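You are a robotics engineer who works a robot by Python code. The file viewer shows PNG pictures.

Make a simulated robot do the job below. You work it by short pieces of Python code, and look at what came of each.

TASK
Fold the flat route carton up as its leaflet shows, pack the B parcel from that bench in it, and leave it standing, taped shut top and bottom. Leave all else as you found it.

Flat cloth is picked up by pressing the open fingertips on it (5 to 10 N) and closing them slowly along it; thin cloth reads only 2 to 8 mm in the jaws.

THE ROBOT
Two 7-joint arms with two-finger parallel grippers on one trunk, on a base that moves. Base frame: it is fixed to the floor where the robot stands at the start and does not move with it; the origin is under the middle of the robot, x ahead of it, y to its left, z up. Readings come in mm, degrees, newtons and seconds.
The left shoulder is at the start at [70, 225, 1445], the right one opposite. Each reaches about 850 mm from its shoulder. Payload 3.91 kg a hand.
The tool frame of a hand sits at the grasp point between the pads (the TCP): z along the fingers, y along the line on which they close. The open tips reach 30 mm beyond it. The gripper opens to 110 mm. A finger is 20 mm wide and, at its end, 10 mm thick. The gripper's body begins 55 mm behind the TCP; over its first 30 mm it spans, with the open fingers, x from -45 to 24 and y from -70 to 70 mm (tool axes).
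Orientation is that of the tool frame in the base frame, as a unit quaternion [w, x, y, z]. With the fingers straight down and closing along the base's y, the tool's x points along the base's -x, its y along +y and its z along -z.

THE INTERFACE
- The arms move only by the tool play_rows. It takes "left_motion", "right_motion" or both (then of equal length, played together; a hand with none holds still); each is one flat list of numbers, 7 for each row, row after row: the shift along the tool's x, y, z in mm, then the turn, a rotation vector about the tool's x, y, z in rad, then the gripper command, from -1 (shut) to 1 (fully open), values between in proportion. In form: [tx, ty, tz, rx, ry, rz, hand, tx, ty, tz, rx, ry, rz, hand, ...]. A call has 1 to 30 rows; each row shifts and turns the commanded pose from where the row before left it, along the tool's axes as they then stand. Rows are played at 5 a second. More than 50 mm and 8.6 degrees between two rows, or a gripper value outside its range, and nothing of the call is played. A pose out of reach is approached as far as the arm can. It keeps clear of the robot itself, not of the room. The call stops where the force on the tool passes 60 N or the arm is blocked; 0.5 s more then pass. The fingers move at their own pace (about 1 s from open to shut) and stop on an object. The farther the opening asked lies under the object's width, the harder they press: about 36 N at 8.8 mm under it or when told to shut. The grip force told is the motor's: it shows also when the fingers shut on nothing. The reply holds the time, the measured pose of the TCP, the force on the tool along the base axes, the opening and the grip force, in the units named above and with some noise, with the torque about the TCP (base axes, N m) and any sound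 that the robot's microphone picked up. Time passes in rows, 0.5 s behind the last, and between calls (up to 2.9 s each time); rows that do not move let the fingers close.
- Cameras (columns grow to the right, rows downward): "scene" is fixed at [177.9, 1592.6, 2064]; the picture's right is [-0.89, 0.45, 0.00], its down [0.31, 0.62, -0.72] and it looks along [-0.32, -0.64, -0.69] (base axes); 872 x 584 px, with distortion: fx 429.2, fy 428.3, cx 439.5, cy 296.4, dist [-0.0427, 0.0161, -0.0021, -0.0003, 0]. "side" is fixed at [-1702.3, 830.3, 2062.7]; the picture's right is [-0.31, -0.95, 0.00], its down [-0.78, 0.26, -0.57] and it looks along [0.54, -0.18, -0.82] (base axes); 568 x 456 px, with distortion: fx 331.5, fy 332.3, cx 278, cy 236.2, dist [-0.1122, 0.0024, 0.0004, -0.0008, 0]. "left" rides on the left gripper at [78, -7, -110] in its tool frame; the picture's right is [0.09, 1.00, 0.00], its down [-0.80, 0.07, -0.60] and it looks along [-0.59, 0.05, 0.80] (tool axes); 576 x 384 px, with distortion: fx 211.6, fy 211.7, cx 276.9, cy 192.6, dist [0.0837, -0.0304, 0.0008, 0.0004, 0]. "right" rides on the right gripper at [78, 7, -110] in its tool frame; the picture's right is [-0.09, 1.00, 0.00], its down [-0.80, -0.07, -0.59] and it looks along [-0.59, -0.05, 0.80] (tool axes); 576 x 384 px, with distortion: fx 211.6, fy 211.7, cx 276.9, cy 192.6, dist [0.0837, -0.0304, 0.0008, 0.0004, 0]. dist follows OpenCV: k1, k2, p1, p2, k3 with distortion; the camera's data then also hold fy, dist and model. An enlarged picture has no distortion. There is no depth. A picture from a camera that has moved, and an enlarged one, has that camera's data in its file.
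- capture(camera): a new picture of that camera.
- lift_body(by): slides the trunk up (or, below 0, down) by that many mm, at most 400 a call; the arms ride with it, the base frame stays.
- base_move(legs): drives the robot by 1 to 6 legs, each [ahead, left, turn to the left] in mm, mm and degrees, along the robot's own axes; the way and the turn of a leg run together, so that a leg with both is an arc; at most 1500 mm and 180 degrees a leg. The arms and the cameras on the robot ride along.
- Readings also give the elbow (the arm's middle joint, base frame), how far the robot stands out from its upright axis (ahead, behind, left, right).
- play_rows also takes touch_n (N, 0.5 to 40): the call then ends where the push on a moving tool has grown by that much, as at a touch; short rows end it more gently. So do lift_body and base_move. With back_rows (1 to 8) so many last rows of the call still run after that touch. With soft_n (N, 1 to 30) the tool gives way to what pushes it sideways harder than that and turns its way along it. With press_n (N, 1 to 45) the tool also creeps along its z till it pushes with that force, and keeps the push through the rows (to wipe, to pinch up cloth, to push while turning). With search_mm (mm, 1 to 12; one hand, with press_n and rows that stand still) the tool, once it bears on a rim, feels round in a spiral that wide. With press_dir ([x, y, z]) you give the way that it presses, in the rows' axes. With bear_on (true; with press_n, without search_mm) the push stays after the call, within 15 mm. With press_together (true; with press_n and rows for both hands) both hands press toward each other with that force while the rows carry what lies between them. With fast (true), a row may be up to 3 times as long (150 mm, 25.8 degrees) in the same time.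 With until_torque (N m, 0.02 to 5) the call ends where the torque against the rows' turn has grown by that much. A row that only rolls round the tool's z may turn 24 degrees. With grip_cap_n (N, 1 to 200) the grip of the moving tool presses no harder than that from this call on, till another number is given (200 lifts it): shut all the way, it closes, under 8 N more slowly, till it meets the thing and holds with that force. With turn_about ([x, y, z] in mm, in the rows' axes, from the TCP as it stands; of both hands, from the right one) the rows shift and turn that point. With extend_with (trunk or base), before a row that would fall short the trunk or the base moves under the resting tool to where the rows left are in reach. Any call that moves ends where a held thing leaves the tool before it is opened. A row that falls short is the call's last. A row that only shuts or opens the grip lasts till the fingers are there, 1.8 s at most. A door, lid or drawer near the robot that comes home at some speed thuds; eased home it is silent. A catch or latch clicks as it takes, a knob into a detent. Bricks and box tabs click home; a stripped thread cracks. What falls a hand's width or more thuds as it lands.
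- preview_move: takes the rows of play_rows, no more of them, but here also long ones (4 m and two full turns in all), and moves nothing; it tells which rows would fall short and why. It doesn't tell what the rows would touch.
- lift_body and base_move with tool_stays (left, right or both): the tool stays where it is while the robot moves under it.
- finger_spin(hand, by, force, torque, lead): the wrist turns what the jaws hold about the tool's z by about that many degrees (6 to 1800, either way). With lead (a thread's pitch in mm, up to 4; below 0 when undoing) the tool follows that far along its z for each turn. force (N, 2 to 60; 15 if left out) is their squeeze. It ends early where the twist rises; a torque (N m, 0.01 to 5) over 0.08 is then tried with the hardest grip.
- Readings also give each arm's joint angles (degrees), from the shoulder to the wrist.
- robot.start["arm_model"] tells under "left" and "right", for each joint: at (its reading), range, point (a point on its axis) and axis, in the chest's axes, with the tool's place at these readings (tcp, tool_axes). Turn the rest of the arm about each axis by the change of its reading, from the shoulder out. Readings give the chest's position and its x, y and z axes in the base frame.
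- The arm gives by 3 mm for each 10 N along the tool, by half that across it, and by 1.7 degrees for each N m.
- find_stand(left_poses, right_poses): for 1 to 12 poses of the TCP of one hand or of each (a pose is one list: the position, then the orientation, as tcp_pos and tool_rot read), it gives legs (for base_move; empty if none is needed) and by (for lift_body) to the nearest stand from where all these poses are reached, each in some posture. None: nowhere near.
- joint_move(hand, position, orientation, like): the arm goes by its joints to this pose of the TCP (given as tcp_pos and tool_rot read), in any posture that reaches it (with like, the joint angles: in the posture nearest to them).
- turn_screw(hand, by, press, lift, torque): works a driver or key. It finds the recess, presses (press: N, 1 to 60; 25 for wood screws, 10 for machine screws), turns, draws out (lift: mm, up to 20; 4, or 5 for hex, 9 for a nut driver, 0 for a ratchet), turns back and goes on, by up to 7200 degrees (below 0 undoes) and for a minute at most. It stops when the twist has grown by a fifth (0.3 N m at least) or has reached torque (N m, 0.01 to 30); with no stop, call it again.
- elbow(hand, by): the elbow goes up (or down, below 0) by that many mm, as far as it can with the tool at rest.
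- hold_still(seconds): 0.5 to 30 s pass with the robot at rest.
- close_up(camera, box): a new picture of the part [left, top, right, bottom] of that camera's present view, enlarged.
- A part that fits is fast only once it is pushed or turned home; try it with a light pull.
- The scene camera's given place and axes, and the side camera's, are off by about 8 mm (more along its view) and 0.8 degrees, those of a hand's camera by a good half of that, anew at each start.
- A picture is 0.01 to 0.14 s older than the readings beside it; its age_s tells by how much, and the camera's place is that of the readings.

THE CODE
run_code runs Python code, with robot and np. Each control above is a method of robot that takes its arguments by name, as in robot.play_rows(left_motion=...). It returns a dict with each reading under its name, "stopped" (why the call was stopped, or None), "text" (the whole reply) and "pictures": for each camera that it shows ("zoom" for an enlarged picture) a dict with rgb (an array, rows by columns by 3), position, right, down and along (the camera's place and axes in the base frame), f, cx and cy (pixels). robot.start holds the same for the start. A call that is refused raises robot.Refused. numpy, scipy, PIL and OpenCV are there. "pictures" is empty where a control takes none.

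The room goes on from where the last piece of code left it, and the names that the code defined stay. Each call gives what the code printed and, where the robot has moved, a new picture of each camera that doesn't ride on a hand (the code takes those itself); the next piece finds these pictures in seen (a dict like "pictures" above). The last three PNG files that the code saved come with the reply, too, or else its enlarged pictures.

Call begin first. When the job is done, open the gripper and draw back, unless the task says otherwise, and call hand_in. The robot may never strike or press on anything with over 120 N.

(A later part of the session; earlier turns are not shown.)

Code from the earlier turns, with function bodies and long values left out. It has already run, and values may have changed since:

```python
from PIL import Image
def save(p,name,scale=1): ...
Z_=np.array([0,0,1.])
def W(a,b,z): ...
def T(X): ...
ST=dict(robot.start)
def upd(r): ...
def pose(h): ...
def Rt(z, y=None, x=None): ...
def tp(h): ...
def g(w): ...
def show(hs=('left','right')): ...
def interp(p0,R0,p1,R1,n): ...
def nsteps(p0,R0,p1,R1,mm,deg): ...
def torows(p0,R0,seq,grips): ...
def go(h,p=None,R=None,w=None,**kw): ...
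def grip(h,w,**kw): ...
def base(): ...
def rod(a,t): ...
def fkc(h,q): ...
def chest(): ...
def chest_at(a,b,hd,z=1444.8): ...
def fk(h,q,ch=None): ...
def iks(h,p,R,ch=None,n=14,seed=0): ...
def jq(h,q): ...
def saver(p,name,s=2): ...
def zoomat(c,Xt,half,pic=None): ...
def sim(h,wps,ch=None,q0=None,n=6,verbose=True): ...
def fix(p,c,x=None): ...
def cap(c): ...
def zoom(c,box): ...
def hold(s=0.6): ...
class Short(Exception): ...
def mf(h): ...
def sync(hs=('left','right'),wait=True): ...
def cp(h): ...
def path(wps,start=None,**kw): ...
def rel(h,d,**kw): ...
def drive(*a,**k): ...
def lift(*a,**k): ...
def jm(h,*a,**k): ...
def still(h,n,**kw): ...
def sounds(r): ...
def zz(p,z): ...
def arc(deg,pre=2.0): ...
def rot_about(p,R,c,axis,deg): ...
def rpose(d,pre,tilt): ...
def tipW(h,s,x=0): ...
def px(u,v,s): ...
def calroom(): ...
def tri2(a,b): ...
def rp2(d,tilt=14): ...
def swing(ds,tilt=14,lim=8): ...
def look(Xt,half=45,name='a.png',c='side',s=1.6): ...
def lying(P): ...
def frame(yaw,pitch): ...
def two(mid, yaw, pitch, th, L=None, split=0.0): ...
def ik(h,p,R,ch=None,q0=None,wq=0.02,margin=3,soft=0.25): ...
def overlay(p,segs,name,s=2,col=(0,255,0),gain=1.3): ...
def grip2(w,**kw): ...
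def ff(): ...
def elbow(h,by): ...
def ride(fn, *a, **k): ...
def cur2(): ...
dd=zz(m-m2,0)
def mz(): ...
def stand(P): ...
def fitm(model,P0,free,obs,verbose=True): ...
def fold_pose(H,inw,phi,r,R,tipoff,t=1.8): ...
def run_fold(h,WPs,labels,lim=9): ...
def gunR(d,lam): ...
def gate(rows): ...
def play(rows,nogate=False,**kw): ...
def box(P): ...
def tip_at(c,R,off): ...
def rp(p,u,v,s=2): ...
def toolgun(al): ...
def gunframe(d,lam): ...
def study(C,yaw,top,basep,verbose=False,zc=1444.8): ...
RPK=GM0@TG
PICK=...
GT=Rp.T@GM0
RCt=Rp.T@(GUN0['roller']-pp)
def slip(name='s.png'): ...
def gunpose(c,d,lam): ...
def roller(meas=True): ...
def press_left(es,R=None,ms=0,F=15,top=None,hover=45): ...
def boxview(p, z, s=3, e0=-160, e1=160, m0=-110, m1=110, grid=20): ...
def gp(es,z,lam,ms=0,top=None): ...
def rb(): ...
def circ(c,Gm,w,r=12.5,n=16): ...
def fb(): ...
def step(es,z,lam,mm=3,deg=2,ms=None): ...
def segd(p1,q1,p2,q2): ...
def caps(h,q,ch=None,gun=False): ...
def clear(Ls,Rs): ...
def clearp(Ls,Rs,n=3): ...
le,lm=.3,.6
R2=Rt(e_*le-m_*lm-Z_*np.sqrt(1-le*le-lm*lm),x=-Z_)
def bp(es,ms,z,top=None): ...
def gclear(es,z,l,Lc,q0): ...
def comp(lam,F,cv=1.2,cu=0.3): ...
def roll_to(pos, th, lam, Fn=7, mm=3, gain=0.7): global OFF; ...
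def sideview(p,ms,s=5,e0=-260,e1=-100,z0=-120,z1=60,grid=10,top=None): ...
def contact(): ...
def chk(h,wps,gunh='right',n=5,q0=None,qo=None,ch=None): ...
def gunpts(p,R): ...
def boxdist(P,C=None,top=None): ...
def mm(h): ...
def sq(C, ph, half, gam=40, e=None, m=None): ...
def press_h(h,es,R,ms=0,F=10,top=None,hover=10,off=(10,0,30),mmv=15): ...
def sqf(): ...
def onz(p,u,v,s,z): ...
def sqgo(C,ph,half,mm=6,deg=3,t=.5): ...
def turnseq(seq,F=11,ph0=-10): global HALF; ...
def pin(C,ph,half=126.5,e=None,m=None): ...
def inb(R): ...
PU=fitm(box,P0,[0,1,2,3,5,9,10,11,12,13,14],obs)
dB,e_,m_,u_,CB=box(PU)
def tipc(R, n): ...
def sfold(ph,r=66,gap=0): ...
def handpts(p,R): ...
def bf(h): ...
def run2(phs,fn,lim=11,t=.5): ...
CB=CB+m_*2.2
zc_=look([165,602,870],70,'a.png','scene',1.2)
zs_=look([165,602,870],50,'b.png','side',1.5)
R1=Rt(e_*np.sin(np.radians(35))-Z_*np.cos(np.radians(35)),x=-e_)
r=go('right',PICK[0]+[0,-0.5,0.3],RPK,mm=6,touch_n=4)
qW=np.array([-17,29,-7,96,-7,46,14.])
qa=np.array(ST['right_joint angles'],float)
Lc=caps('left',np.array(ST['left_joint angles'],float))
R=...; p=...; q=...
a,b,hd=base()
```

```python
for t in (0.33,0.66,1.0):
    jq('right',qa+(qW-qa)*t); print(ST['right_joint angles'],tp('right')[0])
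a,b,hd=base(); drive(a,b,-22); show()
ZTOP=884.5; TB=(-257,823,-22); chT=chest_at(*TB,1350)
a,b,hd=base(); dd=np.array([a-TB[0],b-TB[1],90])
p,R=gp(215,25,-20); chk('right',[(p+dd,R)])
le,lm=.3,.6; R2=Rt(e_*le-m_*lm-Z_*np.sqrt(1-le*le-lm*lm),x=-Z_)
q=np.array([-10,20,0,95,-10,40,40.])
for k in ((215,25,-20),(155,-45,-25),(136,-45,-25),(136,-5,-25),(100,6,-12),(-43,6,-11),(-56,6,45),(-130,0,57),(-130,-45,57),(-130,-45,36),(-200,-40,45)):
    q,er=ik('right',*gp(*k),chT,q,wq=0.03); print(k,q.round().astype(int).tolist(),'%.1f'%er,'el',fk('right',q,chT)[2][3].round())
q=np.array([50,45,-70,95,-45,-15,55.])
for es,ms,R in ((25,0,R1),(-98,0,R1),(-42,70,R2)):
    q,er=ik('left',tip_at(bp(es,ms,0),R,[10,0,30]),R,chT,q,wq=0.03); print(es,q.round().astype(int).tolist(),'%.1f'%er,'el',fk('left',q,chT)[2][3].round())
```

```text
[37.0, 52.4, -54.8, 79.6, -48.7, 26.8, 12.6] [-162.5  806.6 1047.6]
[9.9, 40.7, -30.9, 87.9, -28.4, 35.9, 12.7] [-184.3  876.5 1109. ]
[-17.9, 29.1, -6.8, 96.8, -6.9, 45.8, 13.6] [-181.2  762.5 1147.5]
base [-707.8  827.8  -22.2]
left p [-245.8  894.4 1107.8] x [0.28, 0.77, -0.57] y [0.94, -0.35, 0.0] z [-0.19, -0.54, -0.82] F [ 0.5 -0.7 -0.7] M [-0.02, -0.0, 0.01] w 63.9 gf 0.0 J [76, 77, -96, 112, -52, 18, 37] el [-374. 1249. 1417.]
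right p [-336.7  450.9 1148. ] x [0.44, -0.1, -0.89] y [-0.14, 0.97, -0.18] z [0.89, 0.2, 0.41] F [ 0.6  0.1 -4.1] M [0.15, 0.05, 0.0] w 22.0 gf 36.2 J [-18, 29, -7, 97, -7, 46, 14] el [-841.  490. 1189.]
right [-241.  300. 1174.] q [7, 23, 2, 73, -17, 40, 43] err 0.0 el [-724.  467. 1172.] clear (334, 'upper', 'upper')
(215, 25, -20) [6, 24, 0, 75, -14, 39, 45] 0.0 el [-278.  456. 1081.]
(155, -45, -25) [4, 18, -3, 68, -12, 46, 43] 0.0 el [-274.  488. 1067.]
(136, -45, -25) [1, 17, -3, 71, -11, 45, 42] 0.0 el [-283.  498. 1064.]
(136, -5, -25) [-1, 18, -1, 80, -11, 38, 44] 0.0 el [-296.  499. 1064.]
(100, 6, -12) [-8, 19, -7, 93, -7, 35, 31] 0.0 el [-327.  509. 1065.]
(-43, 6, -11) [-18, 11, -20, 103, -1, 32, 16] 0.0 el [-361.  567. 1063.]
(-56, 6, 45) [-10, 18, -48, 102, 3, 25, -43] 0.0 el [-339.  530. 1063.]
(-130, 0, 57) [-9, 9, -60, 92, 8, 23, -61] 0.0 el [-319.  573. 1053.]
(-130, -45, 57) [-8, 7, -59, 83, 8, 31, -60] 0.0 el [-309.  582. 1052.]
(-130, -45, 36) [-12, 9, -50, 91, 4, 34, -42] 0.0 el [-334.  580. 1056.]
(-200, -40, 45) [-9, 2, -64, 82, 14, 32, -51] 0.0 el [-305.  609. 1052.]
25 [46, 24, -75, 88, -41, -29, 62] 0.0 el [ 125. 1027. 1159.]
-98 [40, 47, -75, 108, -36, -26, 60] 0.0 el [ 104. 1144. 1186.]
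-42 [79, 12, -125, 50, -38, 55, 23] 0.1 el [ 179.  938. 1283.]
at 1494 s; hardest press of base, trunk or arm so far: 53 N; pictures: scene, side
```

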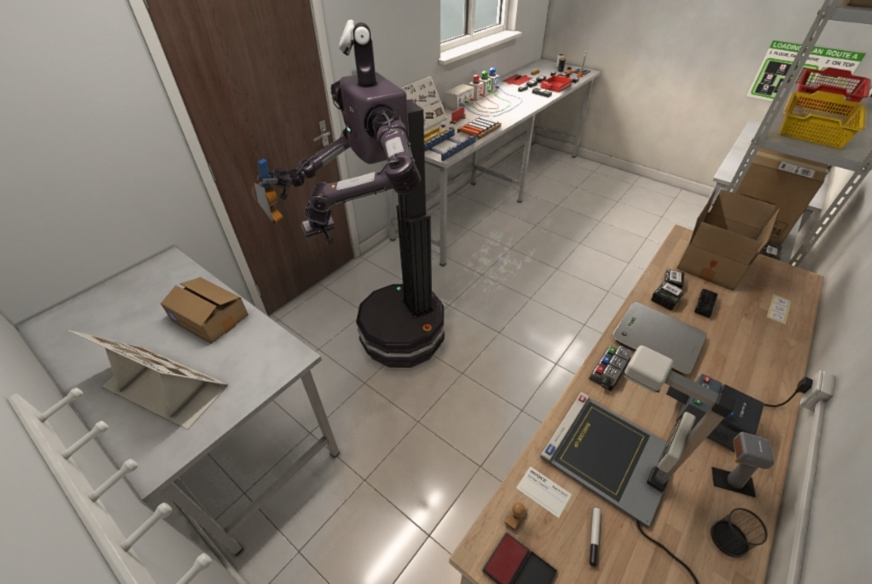

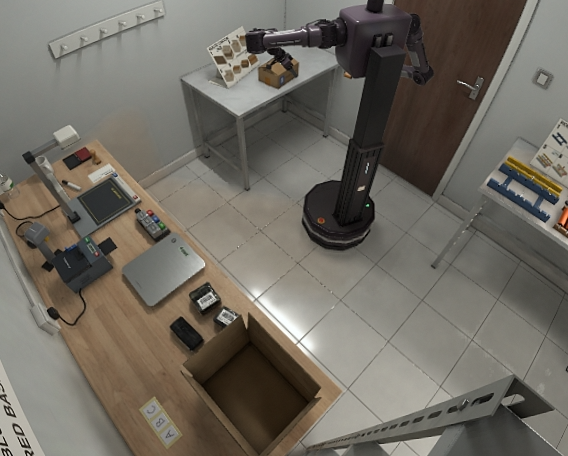

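```python
p,R=gp(215,25,-20); go('right',p+dd,R,mm=20,deg=5); hold(.5)
drive(*TB); lift(1350-chest()[0][2]); show(); print(rb())
go('left',tip_at(bp(-90,0,85),R1,[10,0,30]),R1,mm=15,deg=4); hold(.5)
pl=cap('left'); save(pl,'a.png',1.5)
obs=[(zc_,1.2,dict(Fr2=(215,358),Fl2=(525,523),Nl2=(815,317),Nr2=(510,166),Fl1=(596,653),Nl1=(873,443))),
     (zs_,1.5,dict(Fl2=(269,368),Nl2=(425,436),Nr2=(591,321),Nl1=(426,543),Nr1=(587,428),Fl1=(273,474)))]
PU2=fitm(box,PU,[0,1,2,3,10],obs); print(CB)
dB=box(PU2)[0]
overlay(pl,[(dB['Nl2'],dB['Nr2']),(dB['Fl2'],dB['Fr2']),(dB['Ln2'],dB['Lf2']),(dB['Ln1'],dB['Lf1']),(dB['Nl1'],dB['Nl2']),(dB['Fl1'],dB['Fl2'])],'b.png',1.6)
```

```text
base [-260.8  828.4  -22.4]
chest z 1350.4
left p [ 205.   886.9 1014.5] x [0.29, 0.76, -0.58] y [0.94, -0.35, 0.01] z [-0.2, -0.54, -0.82] F [ 0.  -0.4 -0.6] M [-0.01, 0.0, 0.01] w 63.9 gf 0.1 J [76, 77, -96, 112, -52, 18, 37] el [  78. 1244. 1329.]
right p [ 204.2  290.4 1082.6] x [0.37, 0.36, -0.85] y [-0.13, 0.93, 0.34] z [0.92, -0.01, 0.4] F [ 0.1  0.2 -4. ] M [-0.05, 0.03, -0.03] w 22.0 gf 36.2 J [6, 24, 2, 74, -17, 39, 44] el [-284.  462. 1080.]
[219.1  -5.8  23.4]
[165.9, 602.4, 9.1, 88.3, 252.4, 182.0, 90.7, 101.9, 3.4, 3.5, 689.2, -0.1, 0.8, -0.0, 0.0] res [ 4.  -0.1 -0.3  2.  -1.5 -1.   2.7  1.1  1.5  0.8 -1.7  0.3  1.4 -3.3  1.6 -2.5 -2.2 -0.7  0.4  0.1 -4.2  1.   2.7 -0.2]
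[167.3 602.4 780. ]
at 1507 s; hardest press of base, trunk or arm so far: 53 N; pictures: scene, side, a.png, b.png
```

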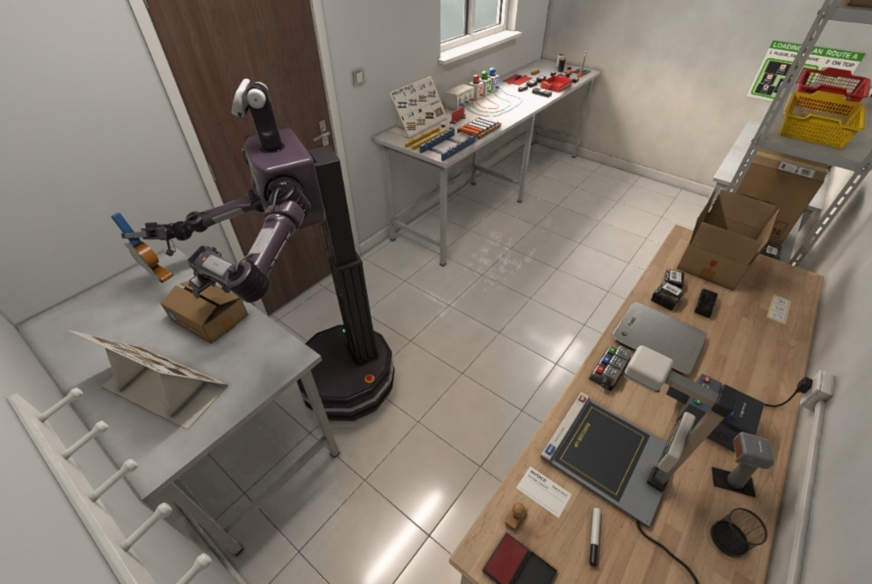

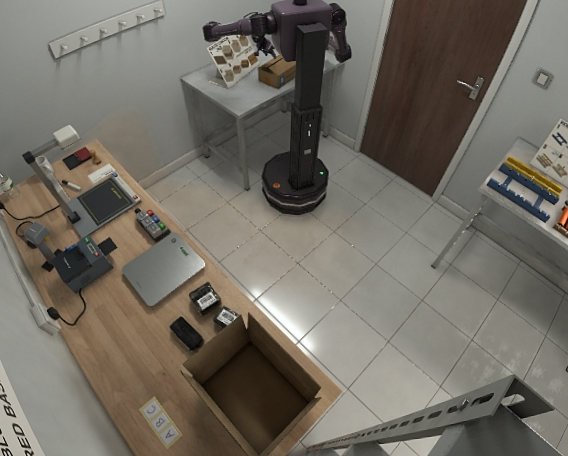

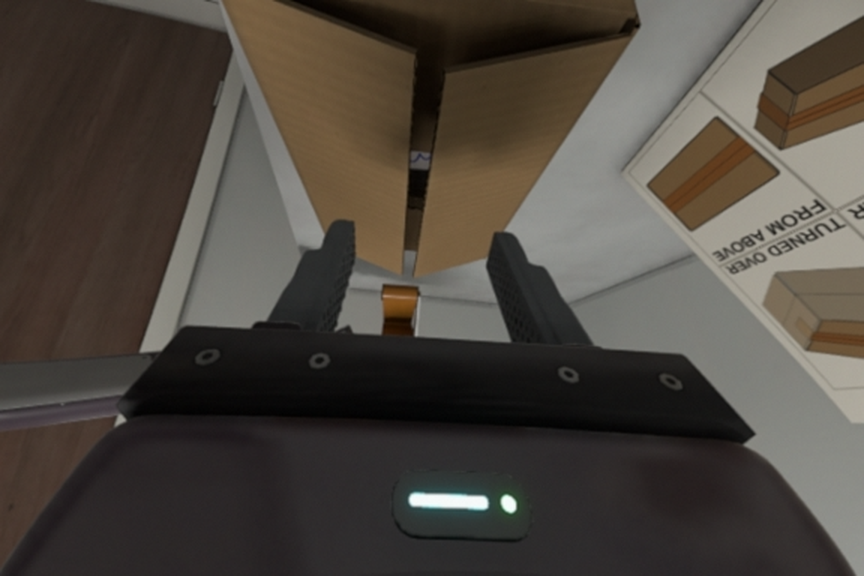

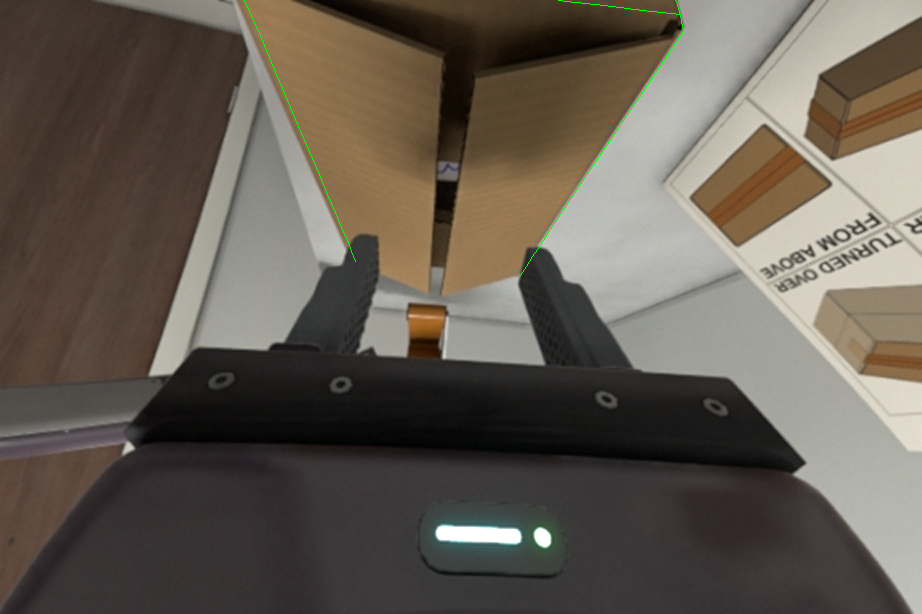

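```python
press_left(25,F=19,hover=50)
pl=cap('left'); Image.fromarray(boxview(pl,ZTOP,s=4,e0=-80,e1=160)).save('a.png')
z=zoomat('left',bp(110,0,0),50,pl); Image.fromarray(boxview(z,ZTOP,s=6,e0=20,e1=160,m0=-50,m1=50,grid=10)).save('b.png')
zc_=look([165,602,870],70,'c.png','scene',1.2)
```

```text
left tip [170.8 579.  884.8] F [-3.3  2.6 19.6] M [-0.06, -0.01, 0.05]
at 1517 s; hardest press of base, trunk or arm so far: 53 N; pictures: scene, side, a.png, b.png, c.png
```

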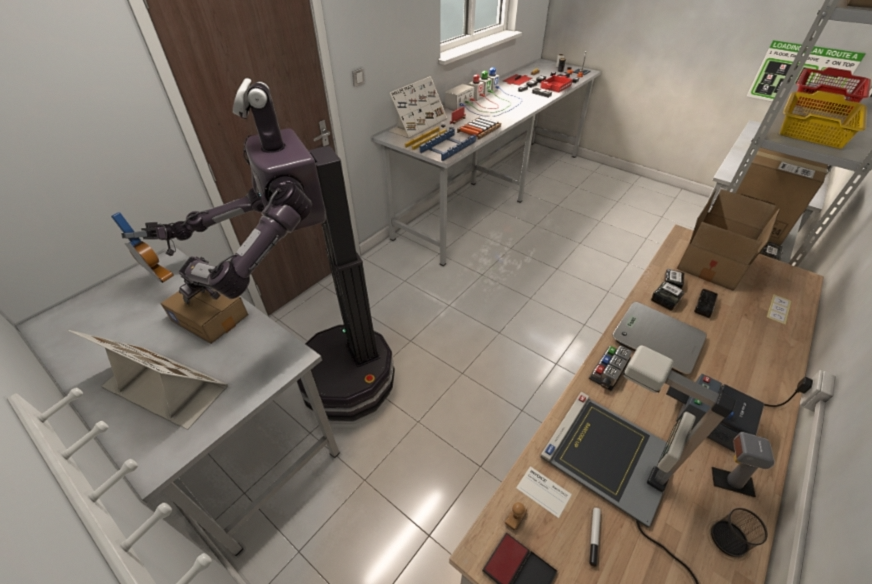

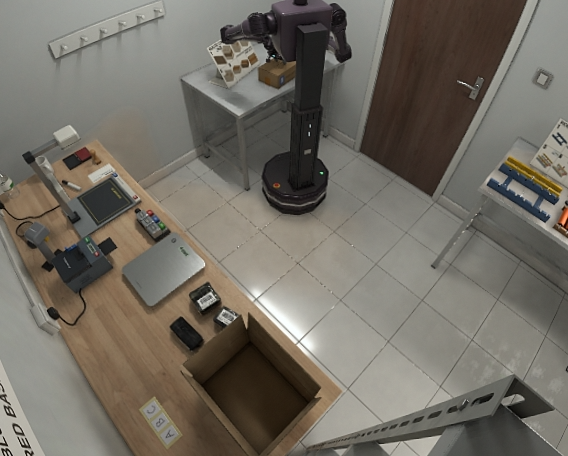

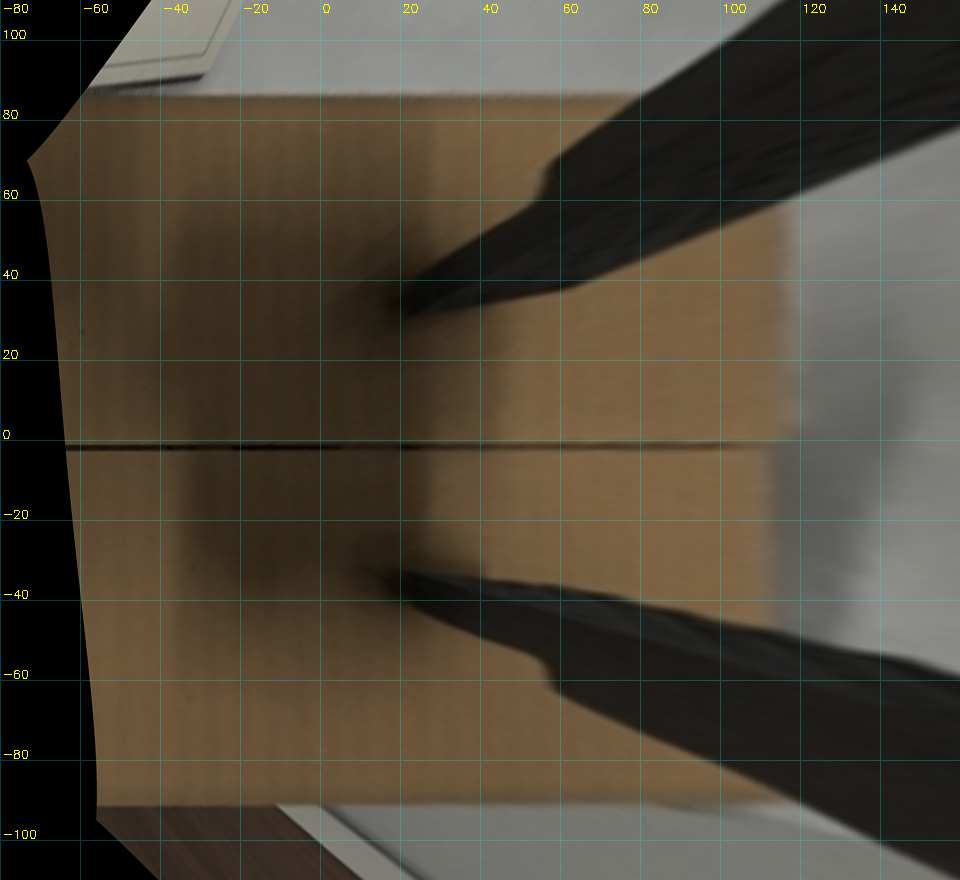

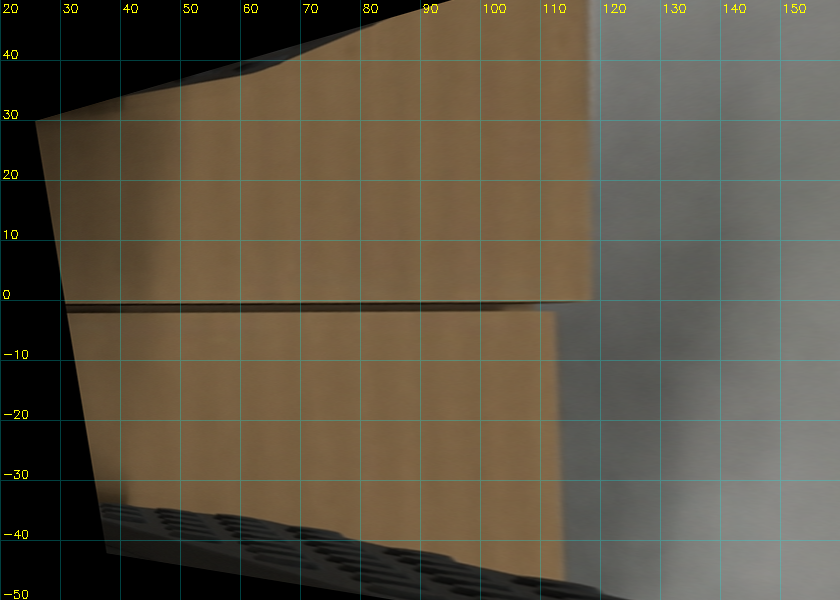

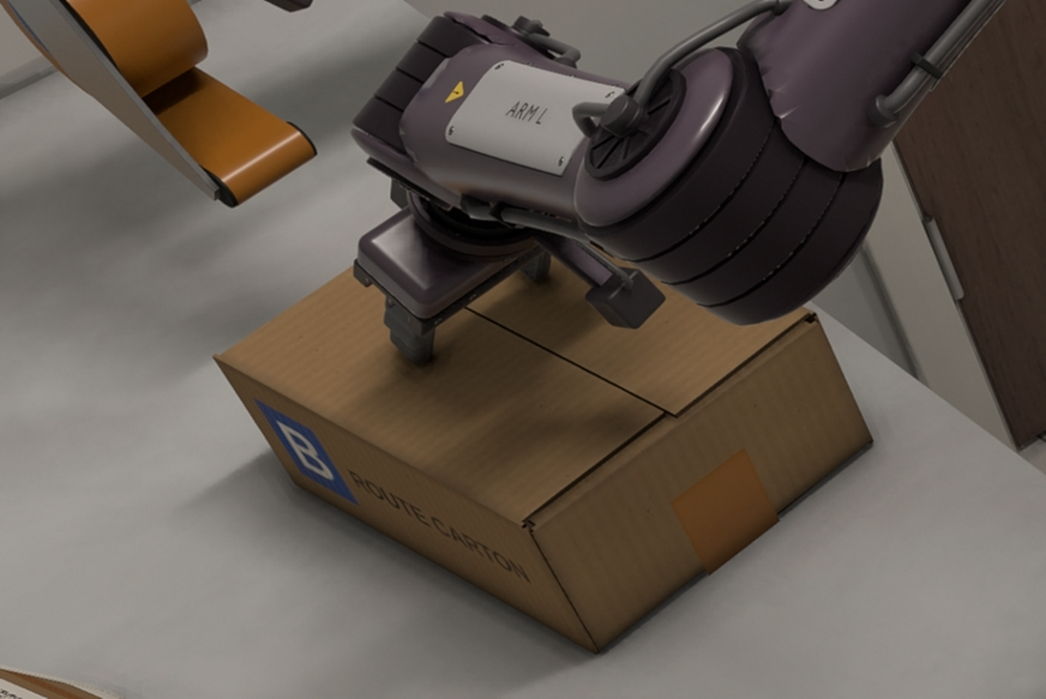

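```python
MS=-1.5
path([{'right':gp(175,0,-22,MS)},{'right':gp(152,-44,-25,MS)}],mm=12,deg=3); hold(1.0); F0=mf('right').copy(); print(rb(),F0,mf('left'))
ES=152
for k in range(16):
    ES-=4 if ES>143 else 2; go('right',*gp(ES,-44,-25,MS),mm=2); hold(.5); print(ES,fb())
    if (mf('right')-F0)@e_>5.2: break
look(roller(),45,'a.png','scene',1.2); look(roller(),30,'b.png','side',1.5)
```

```text
[152.8  -0.2 -45.8] [ 0.2  0.  -4.1] [-3.2  2.6 18.8]
148 roller [149.1  -1.3 -44.4]  F(e,m,z) -0.2 0.0 -0.2  left -2.8 -2.7 18.5 w 22.0
144 roller [144.4  -1.3 -45.2]  F(e,m,z) 0.1 -0.0 0.1  left -3.2 -2.7 19.0 w 22.0
140 roller [143.6  -0.5 -46.5]  F(e,m,z) 3.9 -0.1 0.4  left -4.6 -2.3 19.1 w 22.0
  >> heard: rip
138 roller [143.1   0.6 -45.5]  F(e,m,z) 4.5 -0.6 0.4  left -3.7 -2.6 19.3 w 22.0
136 roller [142.2   0.1 -45.7]  F(e,m,z) 5.8 -0.6 0.3  left -4.0 -2.5 19.5 w 22.0
at 1527 s; hardest press of base, trunk or arm so far: 53 N; pictures: scene, side, a.png, b.png
```

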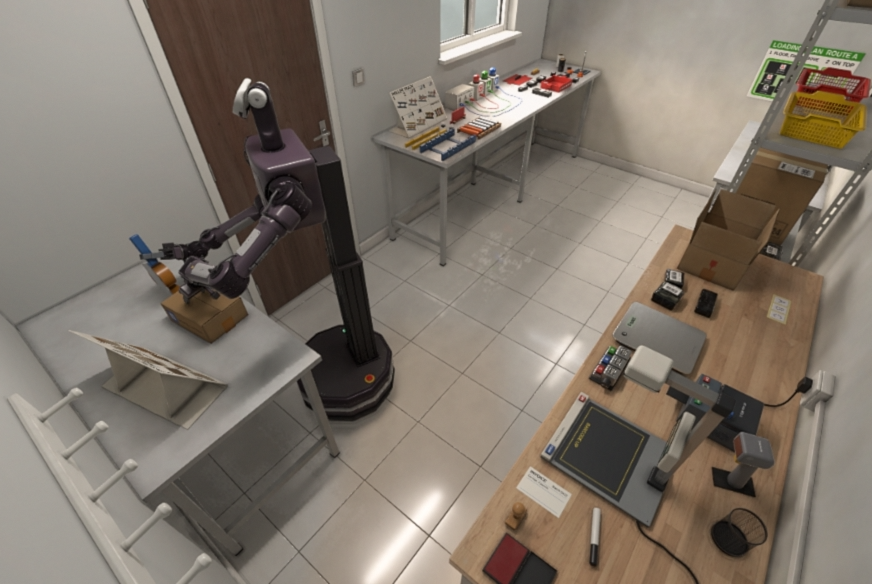

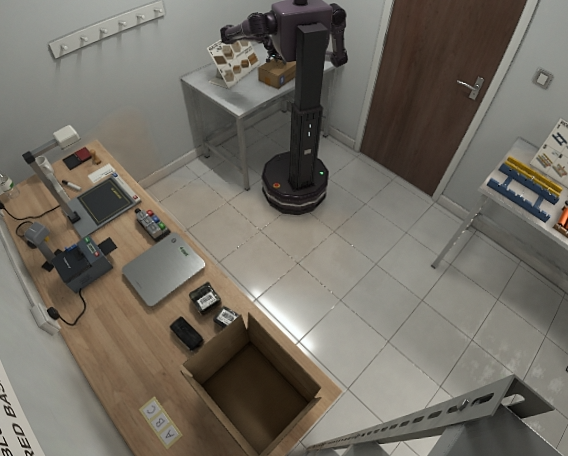

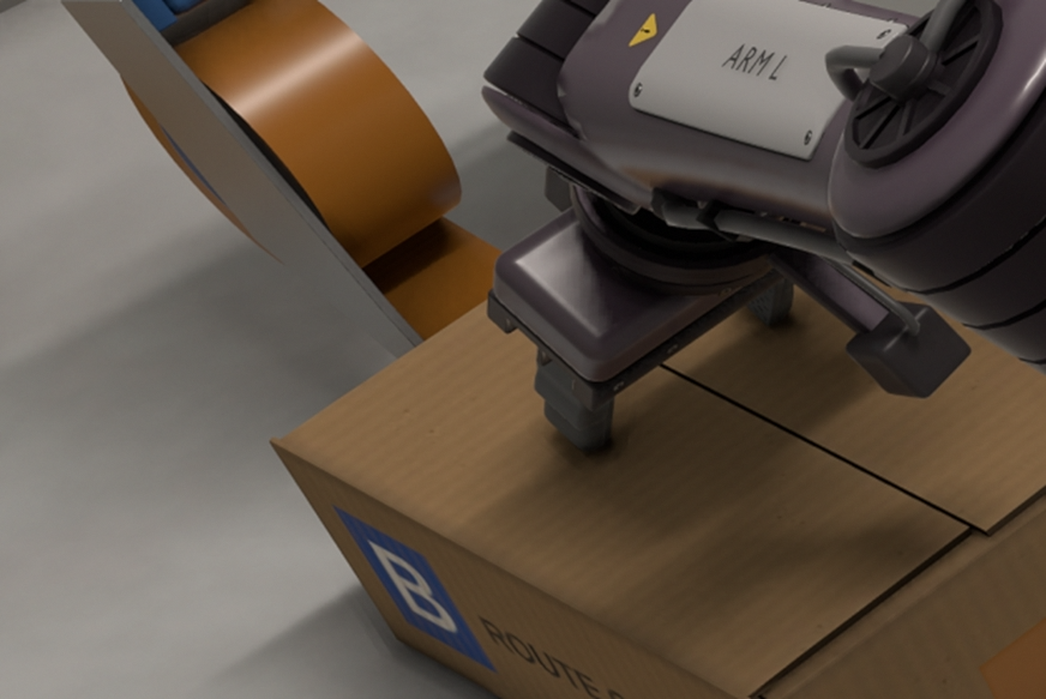

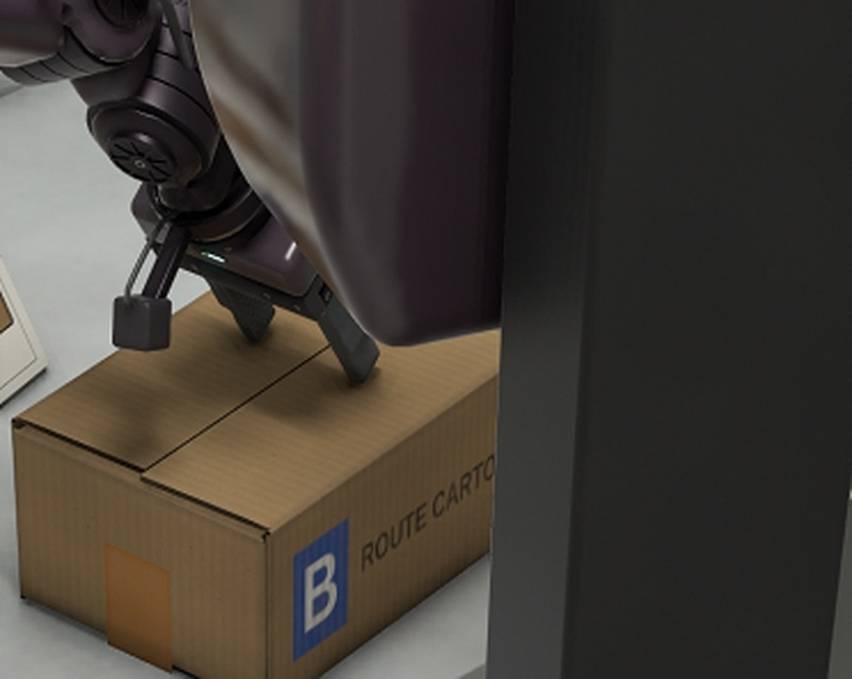

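```python
for z in (-36,-27,-18,-9): step(135.8,z,-25)
for es,z,l in ((135.3,-3,-25),(133.8,1,-24),(131.5,4,-23),(128.5,5.5,-22),(125,6,-20)): f=step(es,z,l,mm=2)
ZP=6.
for es,l in ((119,-18),(111,-16),(102,-14),(92,-12),(80,-12)):
    ZP+=float(np.clip((f[2]-9.0)/2.4,-1.5,1.2)); f=step(es,round(ZP,1),l,mm=2)
look(roller()+e_*15,40,'a.png','scene',1.2); pl=cap('left'); z=zoomat('left',roller(),70,pl); saver(z,'b.png',1.4)
```

```text
(135.8, -36, -25) roller [143.1  -0.1 -38.7]  F(e,m,z) 5.2 -0.5 -0.5  left -3.9 -2.1 19.4 w 22.0
  >> heard: rip
(135.8, -27, -25) roller [142.4  -0.6 -29.4]  F(e,m,z) 4.8 -0.3 -0.1  left -4.2 -2.3 19.8 w 22.0
(135.8, -18, -25) roller [141.1   0.5 -21.1]  F(e,m,z) 4.9 -0.4 -0.9  left -3.6 -2.7 19.3 w 22.0
  >> heard: rip
(135.8, -9, -25) roller [143.4  -0.2 -12.4]  F(e,m,z) 4.8 -0.6 -0.3  left -4.1 -2.5 19.1 w 22.0
(135.3, -3, -25) roller [143.4  -0.1  -6.5]  F(e,m,z) 4.9 -0.1 -0.4  left -4.0 -2.5 19.5 w 22.0
(133.8, 1, -24) roller [141.2   0.6   2.7]  F(e,m,z) 5.6 -0.1 1.7  left -4.4 -2.2 19.3 w 21.9
(131.5, 4, -23) roller [140.    1.6   3.7]  F(e,m,z) 6.3 -0.5 2.5  left -3.7 -2.0 19.2 w 21.9
  >> heard: rip
(128.5, 5.5, -22) roller [137.    2.1   6.3]  F(e,m,z) 7.3 -0.6 6.2  left -4.2 -2.3 18.7 w 21.9
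(125, 6, -20) roller [137.2   2.1   7.6]  F(e,m,z) 8.5 -0.6 5.5  left -3.7 -2.2 19.0 w 21.9
(119, 4.5, -18) roller [131.6   0.4   9.3]  F(e,m,z) 11.9 -1.4 11.1  left -4.0 -1.9 19.2 w 22.3
(111, 5.4, -16) roller [125.5   1.    9.9]  F(e,m,z) 11.7 -1.6 14.1  left -3.8 -1.6 18.9 w 23.2
(102, 6.6, -14) roller [118.    1.   12.1]  F(e,m,z) 10.4 -1.5 12.7  left -3.7 -1.8 19.0 w 24.1
(92, 7.8, -12) roller [107.6  -0.5  13.4]  F(e,m,z) 10.2 -1.3 13.1  left -3.6 -1.5 18.7 w 25.6
(80, 9.0, -12) roller [96.3 -0.4 13.9]  F(e,m,z) 10.1 -1.9 13.7  left -3.5 -1.6 18.6 w 27.1
at 1553 s; hardest press of base, trunk or arm so far: 53 N; pictures: scene, side, a.png, b.png
```

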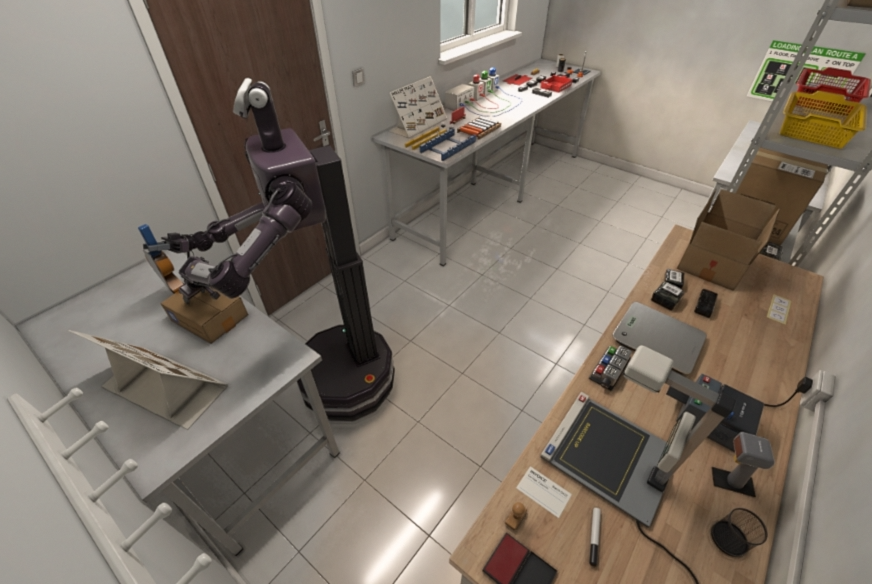

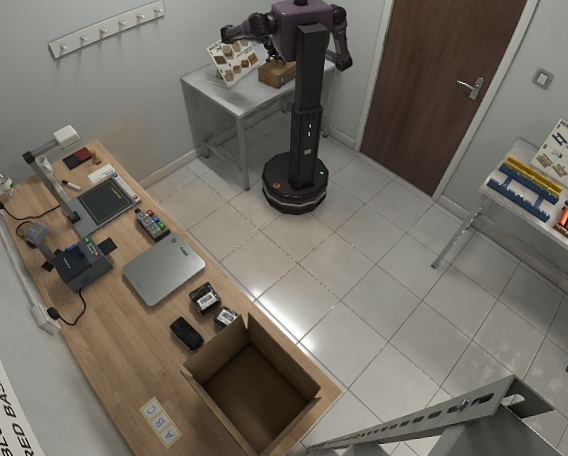

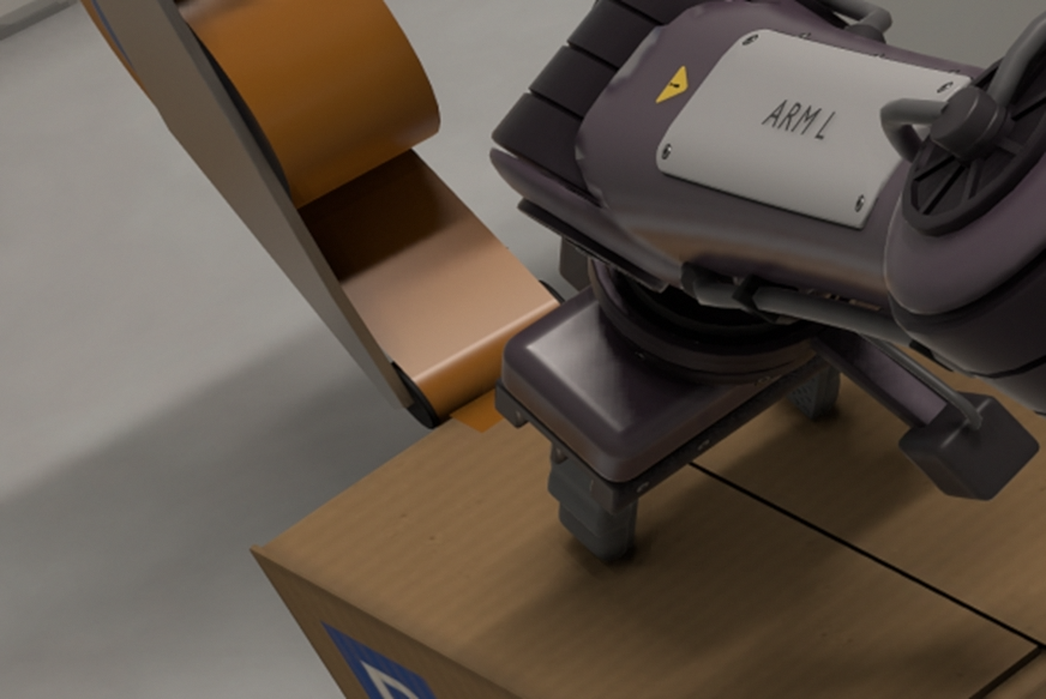

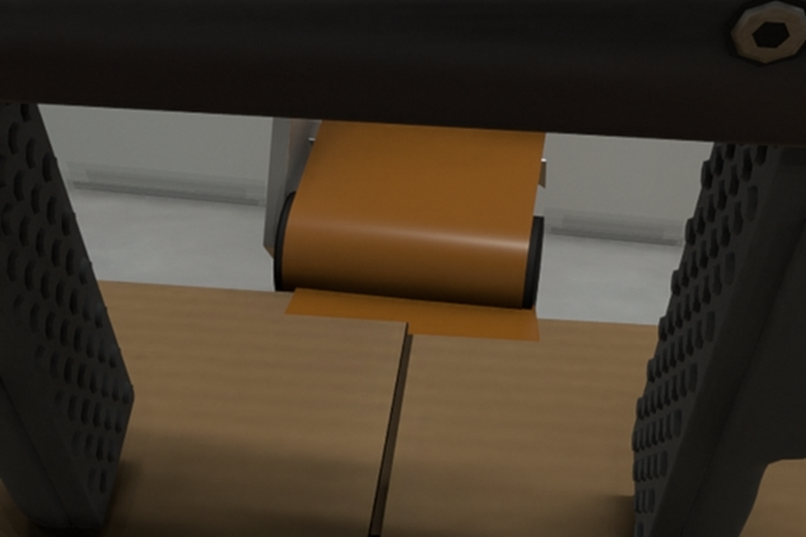

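```python
import linecache
hold(.5); print(fb()); print(contact())
p,R=cp('right'); print('cmd roller', (roller(False)-zz(CB,ZTOP))@np.array([e_,m_,Z_]).T)
print('GT',GT,'RCt',RCt,'F0',F0)
slip('s.png')
pl=cap('left'); save(pl,'l.png',2)
look(bp(120,0,40),110,'a.png','scene',1.3)
```

```text
roller [96.2 -0.4 13.9]  F(e,m,z) 10.4 -1.7 13.7  left -3.9 -1.6 18.9 w 27.1
h -30  m -9 lam -8.7
cmd roller [80.  -1.5  9. ]
GT [[ 0.9  0.  -0.4]
 [ 0.  -1.  -0. ]
 [-0.4  0.  -0.9]] RCt [179.8  30.1 -79.5] F0 [ 0.2  0.  -4.1]
at 1553 s; hardest press of base, trunk or arm so far: 53 N; pictures: scene, side, s.png, l.png, a.png
```

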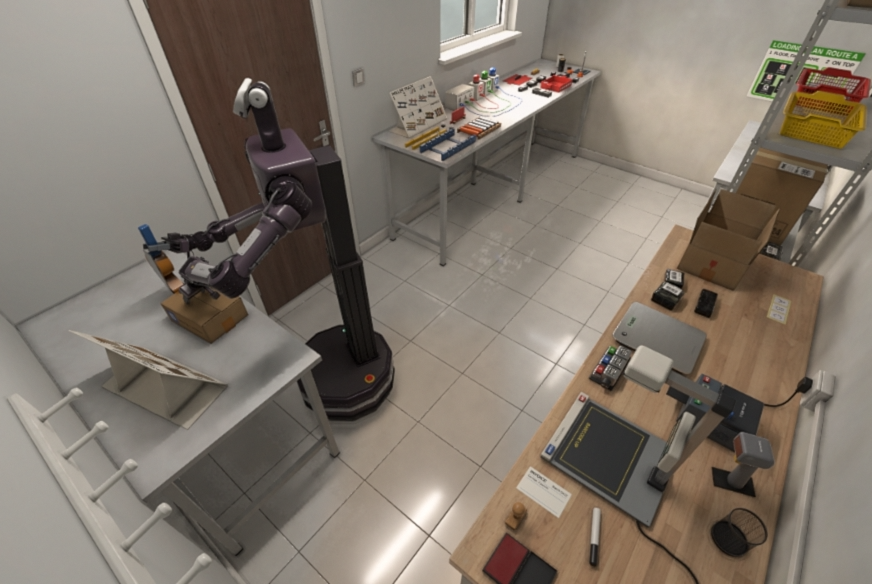

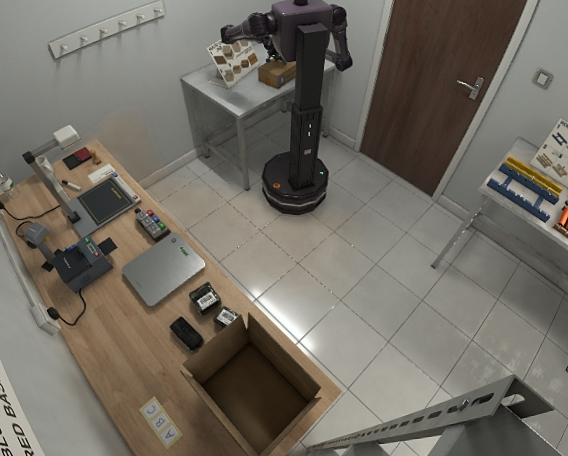

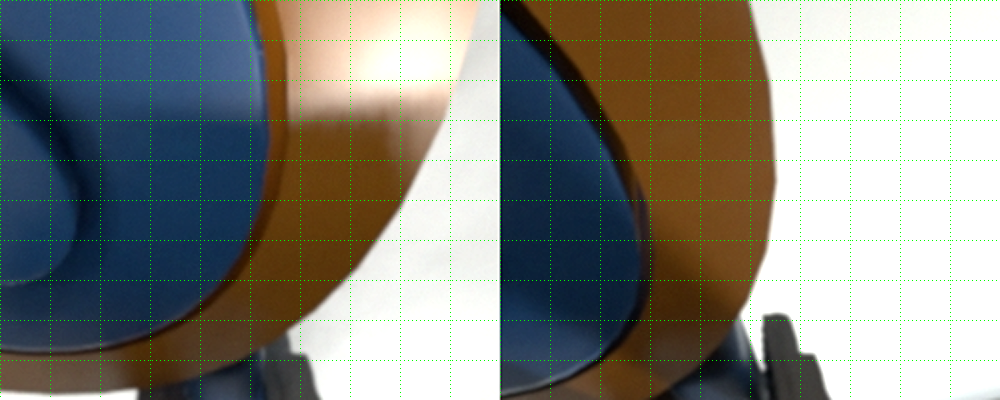

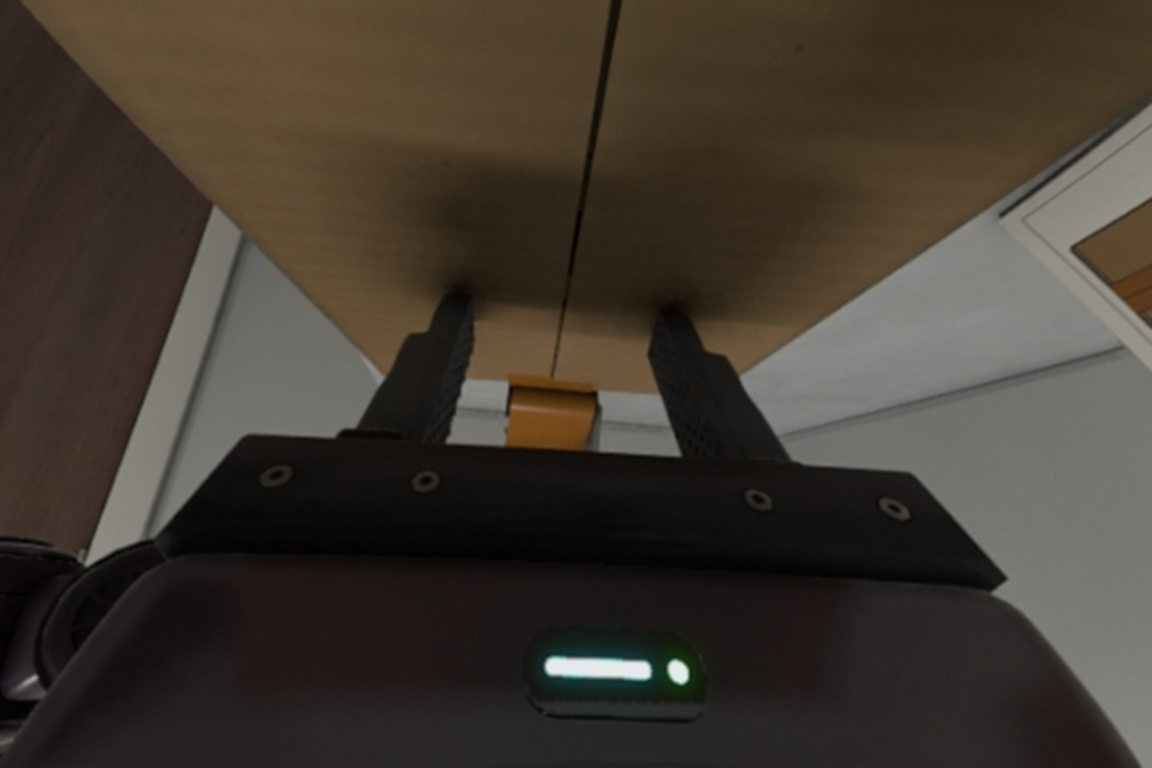

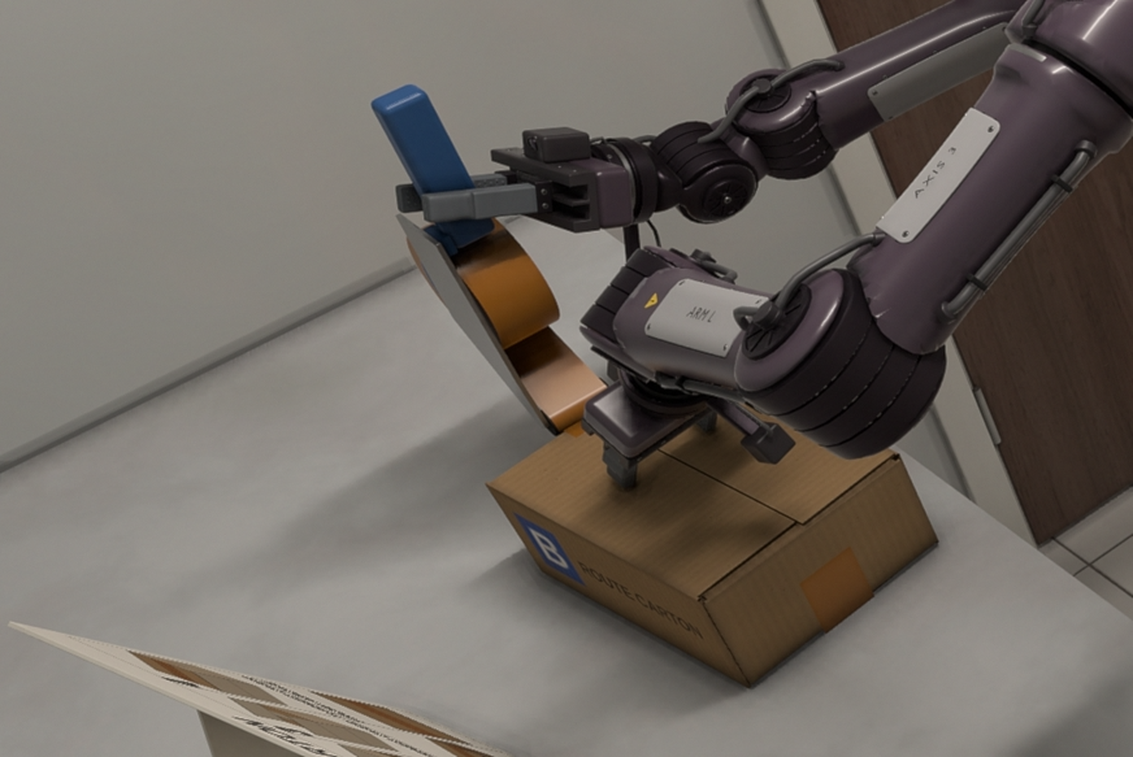

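```python
for a in [(88,8.5,-12),(96,7.5,-13),(104,6.8,-14),(111,6,-16)]:
    step(*a,mm=2.5)
slip('s.png')
```

```text
>> heard: rip
(88, 8.5, -12) roller [101.4   1.4   9.1]  F(e,m,z) 8.2 -0.6 5.3  left -4.4 -2.2 19.7 w 26.7
(96, 7.5, -13) roller [101.9   0.3   5.7]  F(e,m,z) 4.0 -0.3 0.3  left -3.3 -2.3 19.0 w 26.7
(104, 6.8, -14) roller [108.8   1.5   6.7]  F(e,m,z) 3.8 -0.1 -0.4  left -3.5 -2.0 19.1 w 26.5
(111, 6, -16) roller [115.4   1.5   3. ]  F(e,m,z) 2.7 -0.2 0.1  left -3.7 -2.2 19.1 w 25.1
at 1561 s; hardest press of base, trunk or arm so far: 53 N; pictures: scene, side, s.png
```

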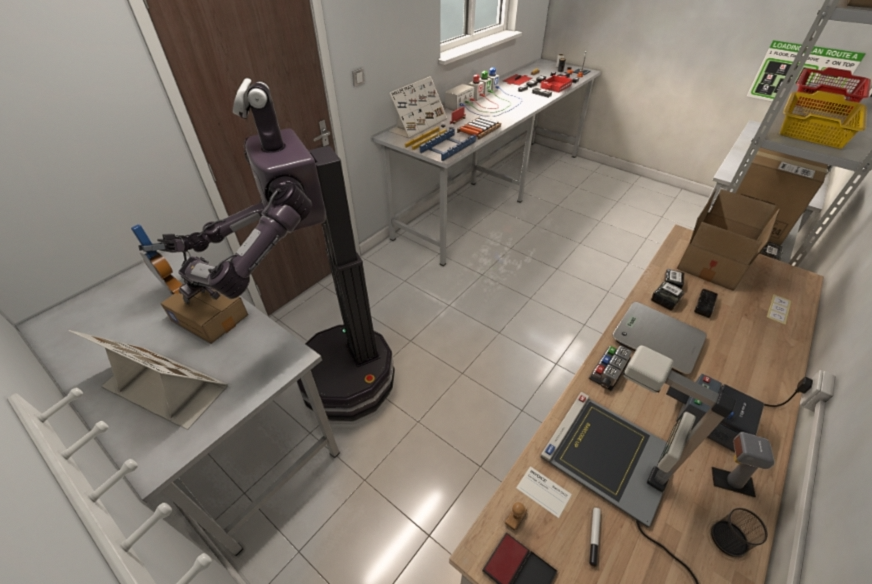

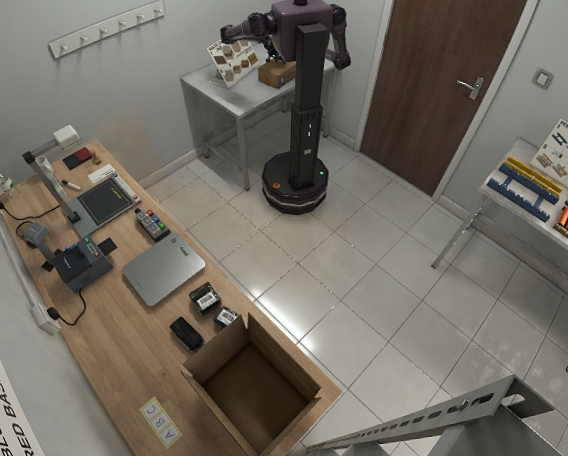

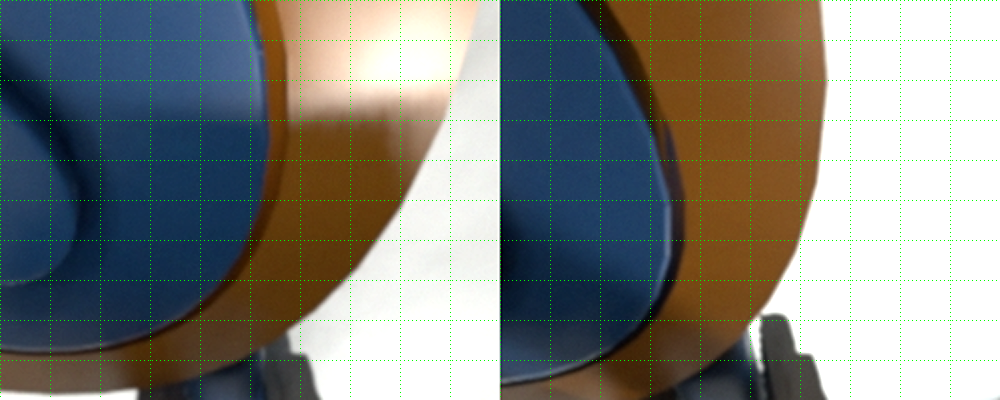

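```python
pl=cap('left'); z=zoom('left',[216,160,336,240]); save(z,'l.png',1.8)
look(bp(130,0,40),60,'a.png','scene',1.3)
look(bp(130,0,40),40,'b.png','side',1.6)
print(fb(),ST['right_grip_force'] if 'right_grip_force' in ST else [k for k in ST if 'grip' in k])
```

```text
roller [115.4   1.5   3. ]  F(e,m,z) 2.7 -0.2 0.1  left -3.7 -2.2 19.1 w 25.1 ['left_grip_width', 'left_gripper_force', 'right_grip_width', 'right_gripper_force']
at 1561 s; hardest press of base, trunk or arm so far: 53 N; pictures: l.png, a.png, b.png
```

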